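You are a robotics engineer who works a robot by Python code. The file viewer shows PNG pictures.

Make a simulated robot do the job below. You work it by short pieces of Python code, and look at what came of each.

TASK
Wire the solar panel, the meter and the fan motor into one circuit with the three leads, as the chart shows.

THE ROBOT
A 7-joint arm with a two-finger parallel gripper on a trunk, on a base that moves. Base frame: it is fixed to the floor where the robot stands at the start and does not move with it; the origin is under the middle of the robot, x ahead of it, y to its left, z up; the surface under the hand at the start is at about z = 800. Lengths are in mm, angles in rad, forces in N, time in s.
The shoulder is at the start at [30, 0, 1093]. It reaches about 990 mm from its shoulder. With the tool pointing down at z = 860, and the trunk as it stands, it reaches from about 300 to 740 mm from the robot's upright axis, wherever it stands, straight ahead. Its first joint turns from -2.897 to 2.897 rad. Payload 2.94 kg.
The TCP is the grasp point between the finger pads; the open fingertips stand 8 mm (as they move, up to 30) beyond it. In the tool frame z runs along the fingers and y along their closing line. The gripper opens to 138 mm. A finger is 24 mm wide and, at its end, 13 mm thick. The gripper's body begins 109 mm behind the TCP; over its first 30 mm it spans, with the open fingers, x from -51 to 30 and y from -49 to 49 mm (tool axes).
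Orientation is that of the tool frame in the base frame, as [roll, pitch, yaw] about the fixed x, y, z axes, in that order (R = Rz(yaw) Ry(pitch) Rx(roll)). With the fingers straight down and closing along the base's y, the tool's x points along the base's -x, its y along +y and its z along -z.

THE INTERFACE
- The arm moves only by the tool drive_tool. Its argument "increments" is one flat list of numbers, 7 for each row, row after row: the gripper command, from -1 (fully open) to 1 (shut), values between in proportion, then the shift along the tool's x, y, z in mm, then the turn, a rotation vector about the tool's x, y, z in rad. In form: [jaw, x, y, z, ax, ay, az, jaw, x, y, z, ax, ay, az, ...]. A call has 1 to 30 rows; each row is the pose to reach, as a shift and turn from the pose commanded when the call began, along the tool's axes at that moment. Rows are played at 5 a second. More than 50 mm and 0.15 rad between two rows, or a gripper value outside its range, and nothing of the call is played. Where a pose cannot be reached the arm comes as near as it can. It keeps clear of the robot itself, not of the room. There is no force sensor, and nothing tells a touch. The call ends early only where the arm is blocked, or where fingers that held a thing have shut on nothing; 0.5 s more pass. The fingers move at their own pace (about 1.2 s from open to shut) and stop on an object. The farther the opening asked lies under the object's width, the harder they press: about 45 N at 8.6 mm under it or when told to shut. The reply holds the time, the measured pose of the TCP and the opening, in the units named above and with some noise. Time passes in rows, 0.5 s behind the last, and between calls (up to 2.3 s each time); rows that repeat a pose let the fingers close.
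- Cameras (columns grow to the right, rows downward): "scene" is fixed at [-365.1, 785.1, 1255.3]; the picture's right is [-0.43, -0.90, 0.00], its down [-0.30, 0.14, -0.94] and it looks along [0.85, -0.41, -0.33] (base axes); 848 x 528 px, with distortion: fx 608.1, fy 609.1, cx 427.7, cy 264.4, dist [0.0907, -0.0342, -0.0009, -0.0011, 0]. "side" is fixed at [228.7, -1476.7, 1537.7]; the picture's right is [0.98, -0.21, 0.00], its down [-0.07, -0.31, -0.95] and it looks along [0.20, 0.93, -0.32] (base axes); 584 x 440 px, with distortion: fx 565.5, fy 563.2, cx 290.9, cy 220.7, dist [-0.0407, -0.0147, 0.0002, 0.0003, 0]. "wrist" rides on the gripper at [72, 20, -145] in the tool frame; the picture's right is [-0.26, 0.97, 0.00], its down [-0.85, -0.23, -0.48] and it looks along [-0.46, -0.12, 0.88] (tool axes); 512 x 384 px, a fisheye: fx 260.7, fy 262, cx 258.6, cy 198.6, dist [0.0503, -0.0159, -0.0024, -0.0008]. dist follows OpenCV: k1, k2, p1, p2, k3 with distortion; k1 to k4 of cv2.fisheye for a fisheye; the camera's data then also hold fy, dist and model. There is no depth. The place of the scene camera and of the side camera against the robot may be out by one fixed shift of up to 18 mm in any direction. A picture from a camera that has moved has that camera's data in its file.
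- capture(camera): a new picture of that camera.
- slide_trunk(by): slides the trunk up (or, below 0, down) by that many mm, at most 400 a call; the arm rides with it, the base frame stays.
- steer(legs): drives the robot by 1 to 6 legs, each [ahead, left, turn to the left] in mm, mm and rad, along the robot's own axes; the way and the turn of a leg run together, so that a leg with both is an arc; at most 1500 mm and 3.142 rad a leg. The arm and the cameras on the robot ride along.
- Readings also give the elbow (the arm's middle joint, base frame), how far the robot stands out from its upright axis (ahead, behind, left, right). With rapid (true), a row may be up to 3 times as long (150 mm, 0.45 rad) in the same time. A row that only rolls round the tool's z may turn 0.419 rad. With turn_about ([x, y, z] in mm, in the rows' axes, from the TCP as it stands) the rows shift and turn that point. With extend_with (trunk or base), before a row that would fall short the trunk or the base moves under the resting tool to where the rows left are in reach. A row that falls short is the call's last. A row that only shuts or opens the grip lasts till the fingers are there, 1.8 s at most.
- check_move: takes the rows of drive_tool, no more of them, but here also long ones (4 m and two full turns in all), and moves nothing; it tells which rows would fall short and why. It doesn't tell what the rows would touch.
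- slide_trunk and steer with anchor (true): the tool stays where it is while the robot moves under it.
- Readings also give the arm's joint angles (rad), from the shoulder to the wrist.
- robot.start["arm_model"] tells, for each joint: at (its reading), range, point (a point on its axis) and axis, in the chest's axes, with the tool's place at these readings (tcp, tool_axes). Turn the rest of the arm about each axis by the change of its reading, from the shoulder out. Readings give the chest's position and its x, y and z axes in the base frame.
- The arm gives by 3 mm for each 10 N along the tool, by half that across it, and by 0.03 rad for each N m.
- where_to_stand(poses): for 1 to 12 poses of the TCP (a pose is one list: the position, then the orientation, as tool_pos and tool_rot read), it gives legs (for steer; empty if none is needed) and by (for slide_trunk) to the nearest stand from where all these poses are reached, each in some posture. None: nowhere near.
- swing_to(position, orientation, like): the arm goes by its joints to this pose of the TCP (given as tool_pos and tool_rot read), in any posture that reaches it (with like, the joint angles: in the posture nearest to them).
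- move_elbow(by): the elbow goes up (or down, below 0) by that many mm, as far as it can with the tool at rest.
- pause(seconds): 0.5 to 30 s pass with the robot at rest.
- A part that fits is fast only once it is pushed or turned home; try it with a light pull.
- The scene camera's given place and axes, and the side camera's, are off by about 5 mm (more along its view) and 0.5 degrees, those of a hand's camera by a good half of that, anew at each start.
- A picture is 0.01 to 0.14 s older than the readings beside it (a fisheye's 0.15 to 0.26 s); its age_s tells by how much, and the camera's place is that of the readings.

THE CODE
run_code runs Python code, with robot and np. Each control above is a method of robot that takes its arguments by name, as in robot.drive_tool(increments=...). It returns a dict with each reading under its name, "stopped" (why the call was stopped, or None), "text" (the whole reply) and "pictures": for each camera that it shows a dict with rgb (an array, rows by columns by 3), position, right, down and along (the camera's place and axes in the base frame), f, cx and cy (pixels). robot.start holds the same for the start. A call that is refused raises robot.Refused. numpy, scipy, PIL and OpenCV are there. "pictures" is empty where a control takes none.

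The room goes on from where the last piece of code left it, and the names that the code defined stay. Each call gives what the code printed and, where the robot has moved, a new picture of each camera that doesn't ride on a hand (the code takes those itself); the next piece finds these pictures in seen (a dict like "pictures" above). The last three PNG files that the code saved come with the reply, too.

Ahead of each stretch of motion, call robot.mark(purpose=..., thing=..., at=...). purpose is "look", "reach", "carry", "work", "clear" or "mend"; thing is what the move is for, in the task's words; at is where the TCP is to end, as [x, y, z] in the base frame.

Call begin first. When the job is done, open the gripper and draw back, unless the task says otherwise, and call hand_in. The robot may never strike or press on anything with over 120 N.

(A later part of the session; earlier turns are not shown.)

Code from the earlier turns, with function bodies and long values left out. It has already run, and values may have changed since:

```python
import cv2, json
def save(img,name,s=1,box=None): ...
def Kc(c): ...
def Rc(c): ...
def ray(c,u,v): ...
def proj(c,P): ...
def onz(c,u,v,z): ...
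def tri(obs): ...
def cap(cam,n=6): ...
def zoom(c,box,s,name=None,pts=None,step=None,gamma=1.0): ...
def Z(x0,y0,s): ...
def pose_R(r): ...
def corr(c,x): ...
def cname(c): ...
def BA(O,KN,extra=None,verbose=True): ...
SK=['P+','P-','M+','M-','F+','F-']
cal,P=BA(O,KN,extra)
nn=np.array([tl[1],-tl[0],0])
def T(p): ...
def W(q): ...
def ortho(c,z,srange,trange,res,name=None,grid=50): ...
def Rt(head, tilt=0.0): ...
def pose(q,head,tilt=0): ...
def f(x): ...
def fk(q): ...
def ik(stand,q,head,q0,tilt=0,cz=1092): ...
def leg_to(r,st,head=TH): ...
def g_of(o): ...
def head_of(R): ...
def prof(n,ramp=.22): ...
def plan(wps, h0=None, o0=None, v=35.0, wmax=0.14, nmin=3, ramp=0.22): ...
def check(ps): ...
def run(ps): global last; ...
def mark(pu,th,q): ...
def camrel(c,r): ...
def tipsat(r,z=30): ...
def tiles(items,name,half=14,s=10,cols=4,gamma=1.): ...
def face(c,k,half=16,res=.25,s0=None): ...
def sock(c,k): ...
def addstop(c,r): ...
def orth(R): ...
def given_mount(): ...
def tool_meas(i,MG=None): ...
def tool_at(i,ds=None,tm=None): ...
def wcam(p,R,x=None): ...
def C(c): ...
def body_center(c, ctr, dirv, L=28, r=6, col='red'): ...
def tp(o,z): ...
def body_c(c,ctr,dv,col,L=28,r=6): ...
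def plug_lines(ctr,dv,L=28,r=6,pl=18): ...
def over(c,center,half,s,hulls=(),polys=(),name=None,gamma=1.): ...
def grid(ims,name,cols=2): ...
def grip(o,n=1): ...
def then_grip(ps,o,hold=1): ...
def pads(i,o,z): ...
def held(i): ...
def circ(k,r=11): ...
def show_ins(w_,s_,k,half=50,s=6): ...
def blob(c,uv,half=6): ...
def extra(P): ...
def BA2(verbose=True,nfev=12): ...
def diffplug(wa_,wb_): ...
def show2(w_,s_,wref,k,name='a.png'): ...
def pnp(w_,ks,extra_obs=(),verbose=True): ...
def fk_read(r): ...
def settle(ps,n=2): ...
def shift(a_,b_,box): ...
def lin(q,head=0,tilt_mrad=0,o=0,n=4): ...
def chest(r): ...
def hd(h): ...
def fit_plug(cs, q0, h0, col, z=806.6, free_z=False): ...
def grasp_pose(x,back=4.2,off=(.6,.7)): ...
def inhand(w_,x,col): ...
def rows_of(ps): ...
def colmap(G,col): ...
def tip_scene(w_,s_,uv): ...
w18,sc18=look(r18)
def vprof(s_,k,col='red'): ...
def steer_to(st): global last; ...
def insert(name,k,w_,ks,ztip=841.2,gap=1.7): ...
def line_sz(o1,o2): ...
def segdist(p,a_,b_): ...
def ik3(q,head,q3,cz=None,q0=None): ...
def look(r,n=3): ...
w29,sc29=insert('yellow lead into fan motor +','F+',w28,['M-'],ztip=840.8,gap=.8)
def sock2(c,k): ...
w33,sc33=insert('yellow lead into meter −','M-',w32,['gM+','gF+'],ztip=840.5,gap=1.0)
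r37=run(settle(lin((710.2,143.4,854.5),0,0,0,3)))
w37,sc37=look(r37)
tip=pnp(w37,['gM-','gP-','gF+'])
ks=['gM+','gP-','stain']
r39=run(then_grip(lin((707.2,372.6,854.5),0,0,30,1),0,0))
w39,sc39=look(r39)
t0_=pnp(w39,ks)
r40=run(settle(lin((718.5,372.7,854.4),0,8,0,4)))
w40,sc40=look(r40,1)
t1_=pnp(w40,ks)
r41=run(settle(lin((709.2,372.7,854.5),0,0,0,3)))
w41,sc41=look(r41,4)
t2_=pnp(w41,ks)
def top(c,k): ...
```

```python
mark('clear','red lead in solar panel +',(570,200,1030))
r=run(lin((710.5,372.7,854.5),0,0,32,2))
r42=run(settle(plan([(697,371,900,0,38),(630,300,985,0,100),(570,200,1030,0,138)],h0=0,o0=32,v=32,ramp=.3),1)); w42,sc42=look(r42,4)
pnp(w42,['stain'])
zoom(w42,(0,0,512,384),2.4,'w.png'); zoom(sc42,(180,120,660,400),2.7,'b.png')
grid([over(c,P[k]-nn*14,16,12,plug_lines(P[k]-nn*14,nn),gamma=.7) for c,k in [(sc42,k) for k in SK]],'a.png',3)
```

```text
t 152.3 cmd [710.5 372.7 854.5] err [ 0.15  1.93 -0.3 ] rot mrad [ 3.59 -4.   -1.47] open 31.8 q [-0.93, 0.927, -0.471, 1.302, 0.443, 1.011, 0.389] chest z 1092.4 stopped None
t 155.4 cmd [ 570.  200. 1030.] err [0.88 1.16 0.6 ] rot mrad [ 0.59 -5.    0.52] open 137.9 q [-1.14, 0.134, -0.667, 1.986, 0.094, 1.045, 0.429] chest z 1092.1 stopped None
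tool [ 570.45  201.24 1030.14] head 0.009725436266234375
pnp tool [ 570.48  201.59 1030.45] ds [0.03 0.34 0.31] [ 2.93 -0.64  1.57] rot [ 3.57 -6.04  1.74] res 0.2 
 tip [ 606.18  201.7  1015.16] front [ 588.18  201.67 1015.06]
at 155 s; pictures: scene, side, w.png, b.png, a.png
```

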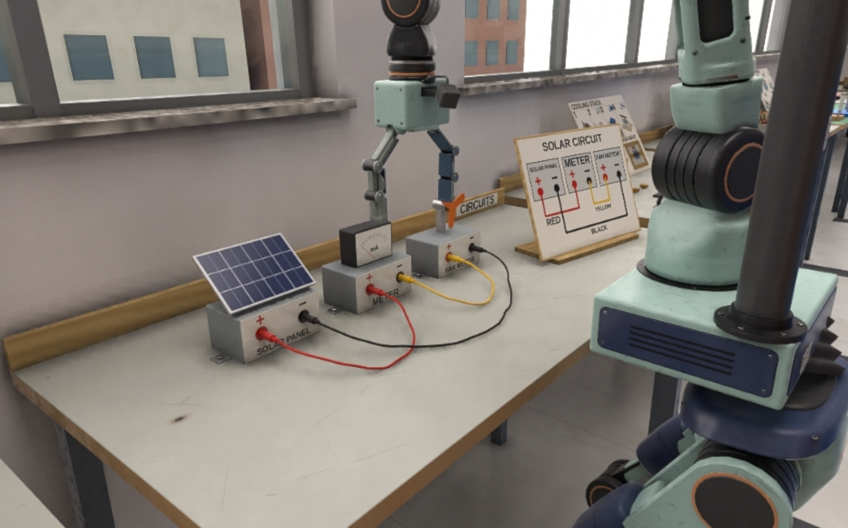

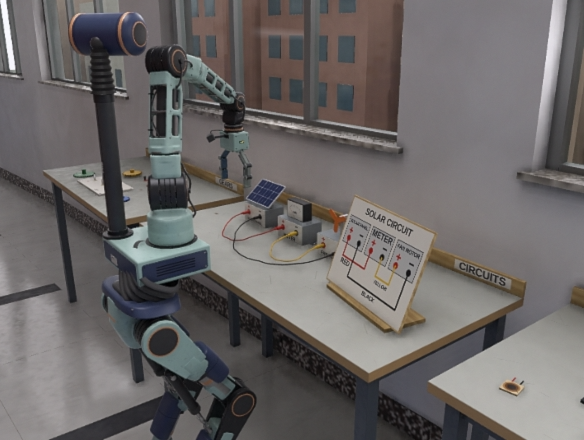

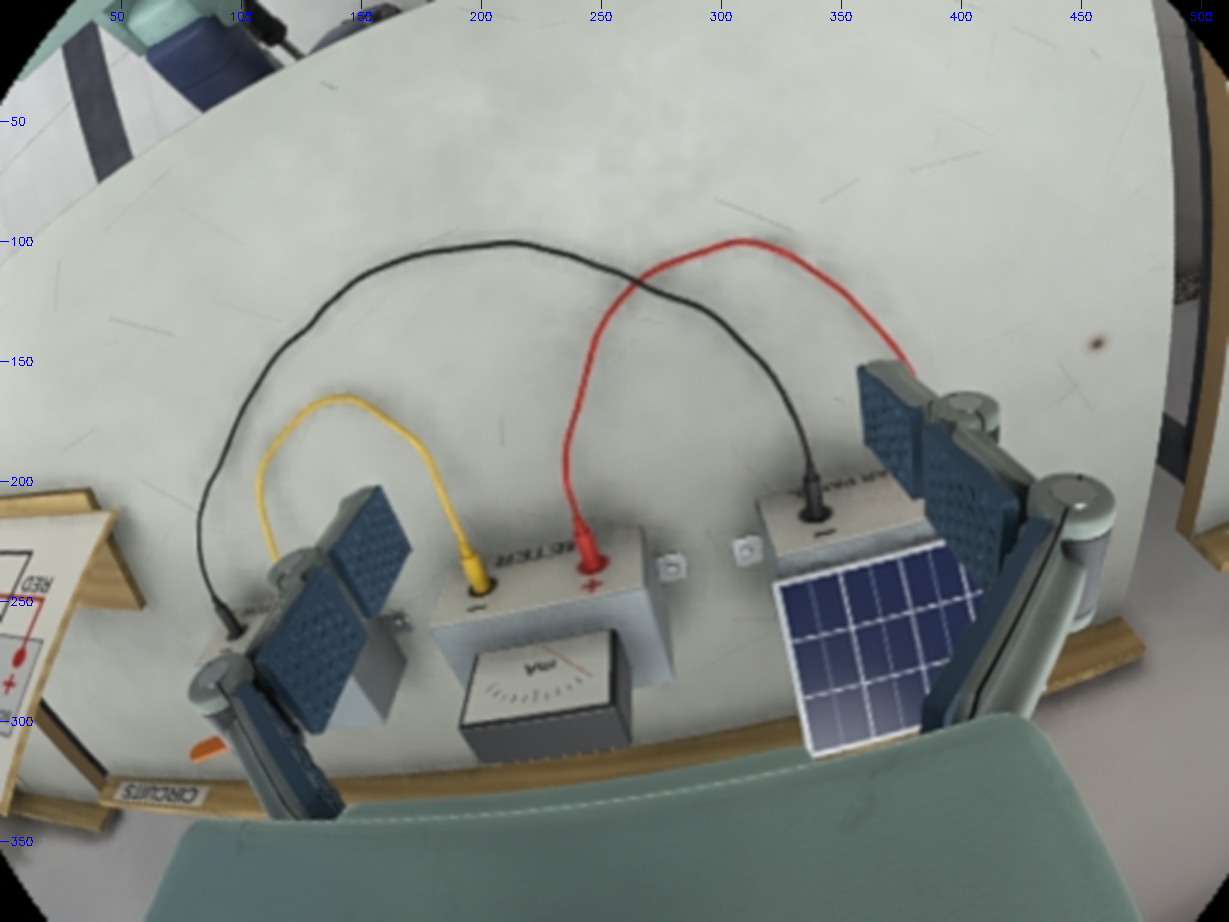

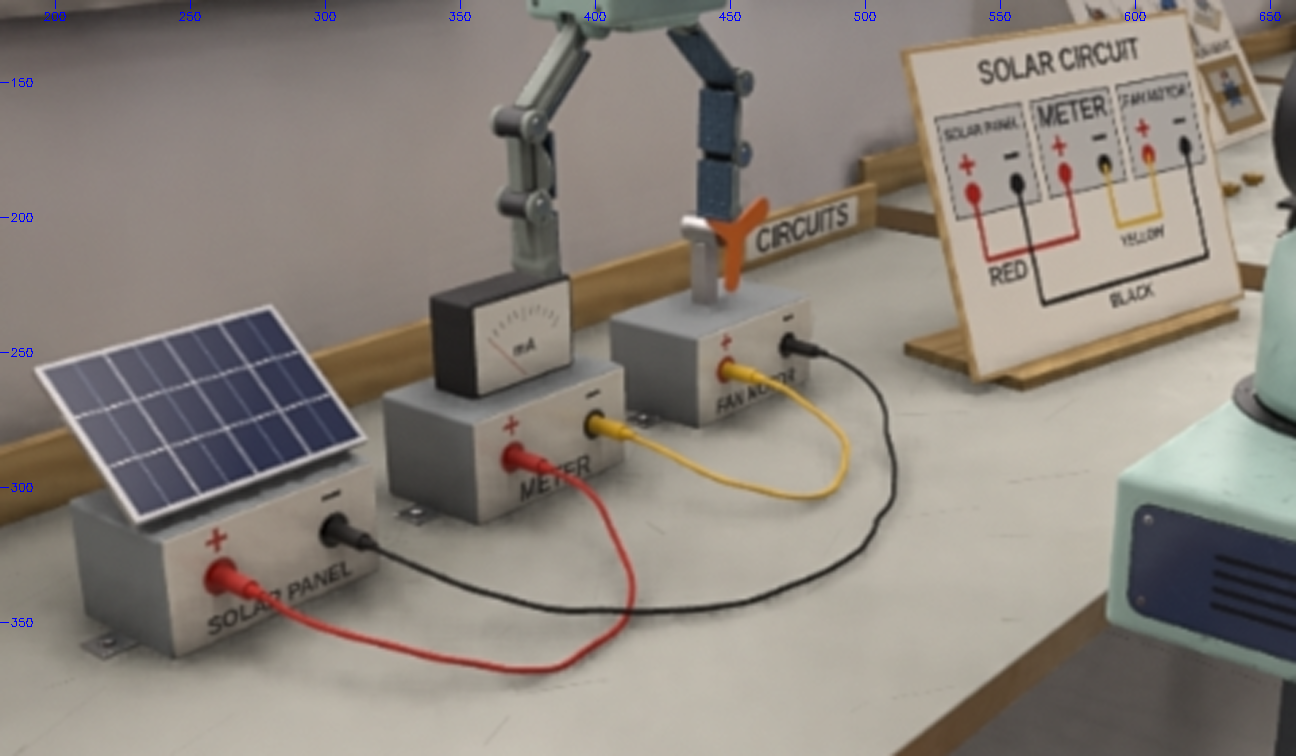

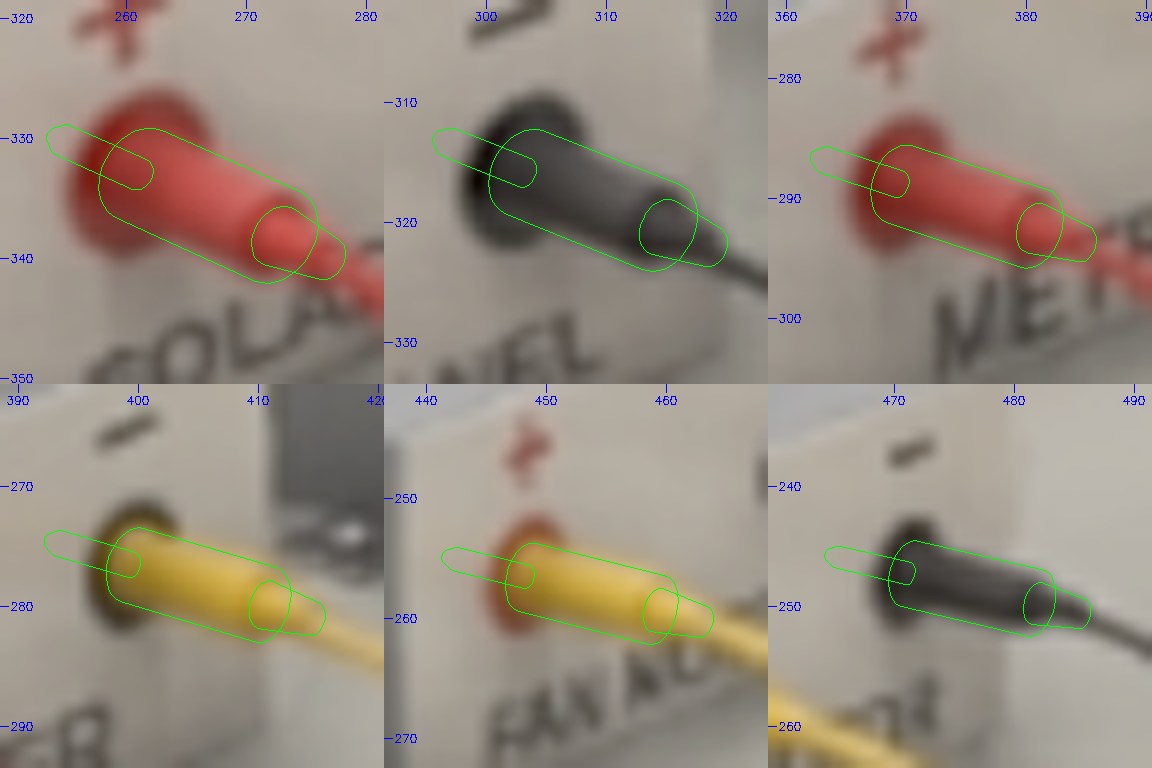

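Request:
hand_in()

```text
Handed in.
```

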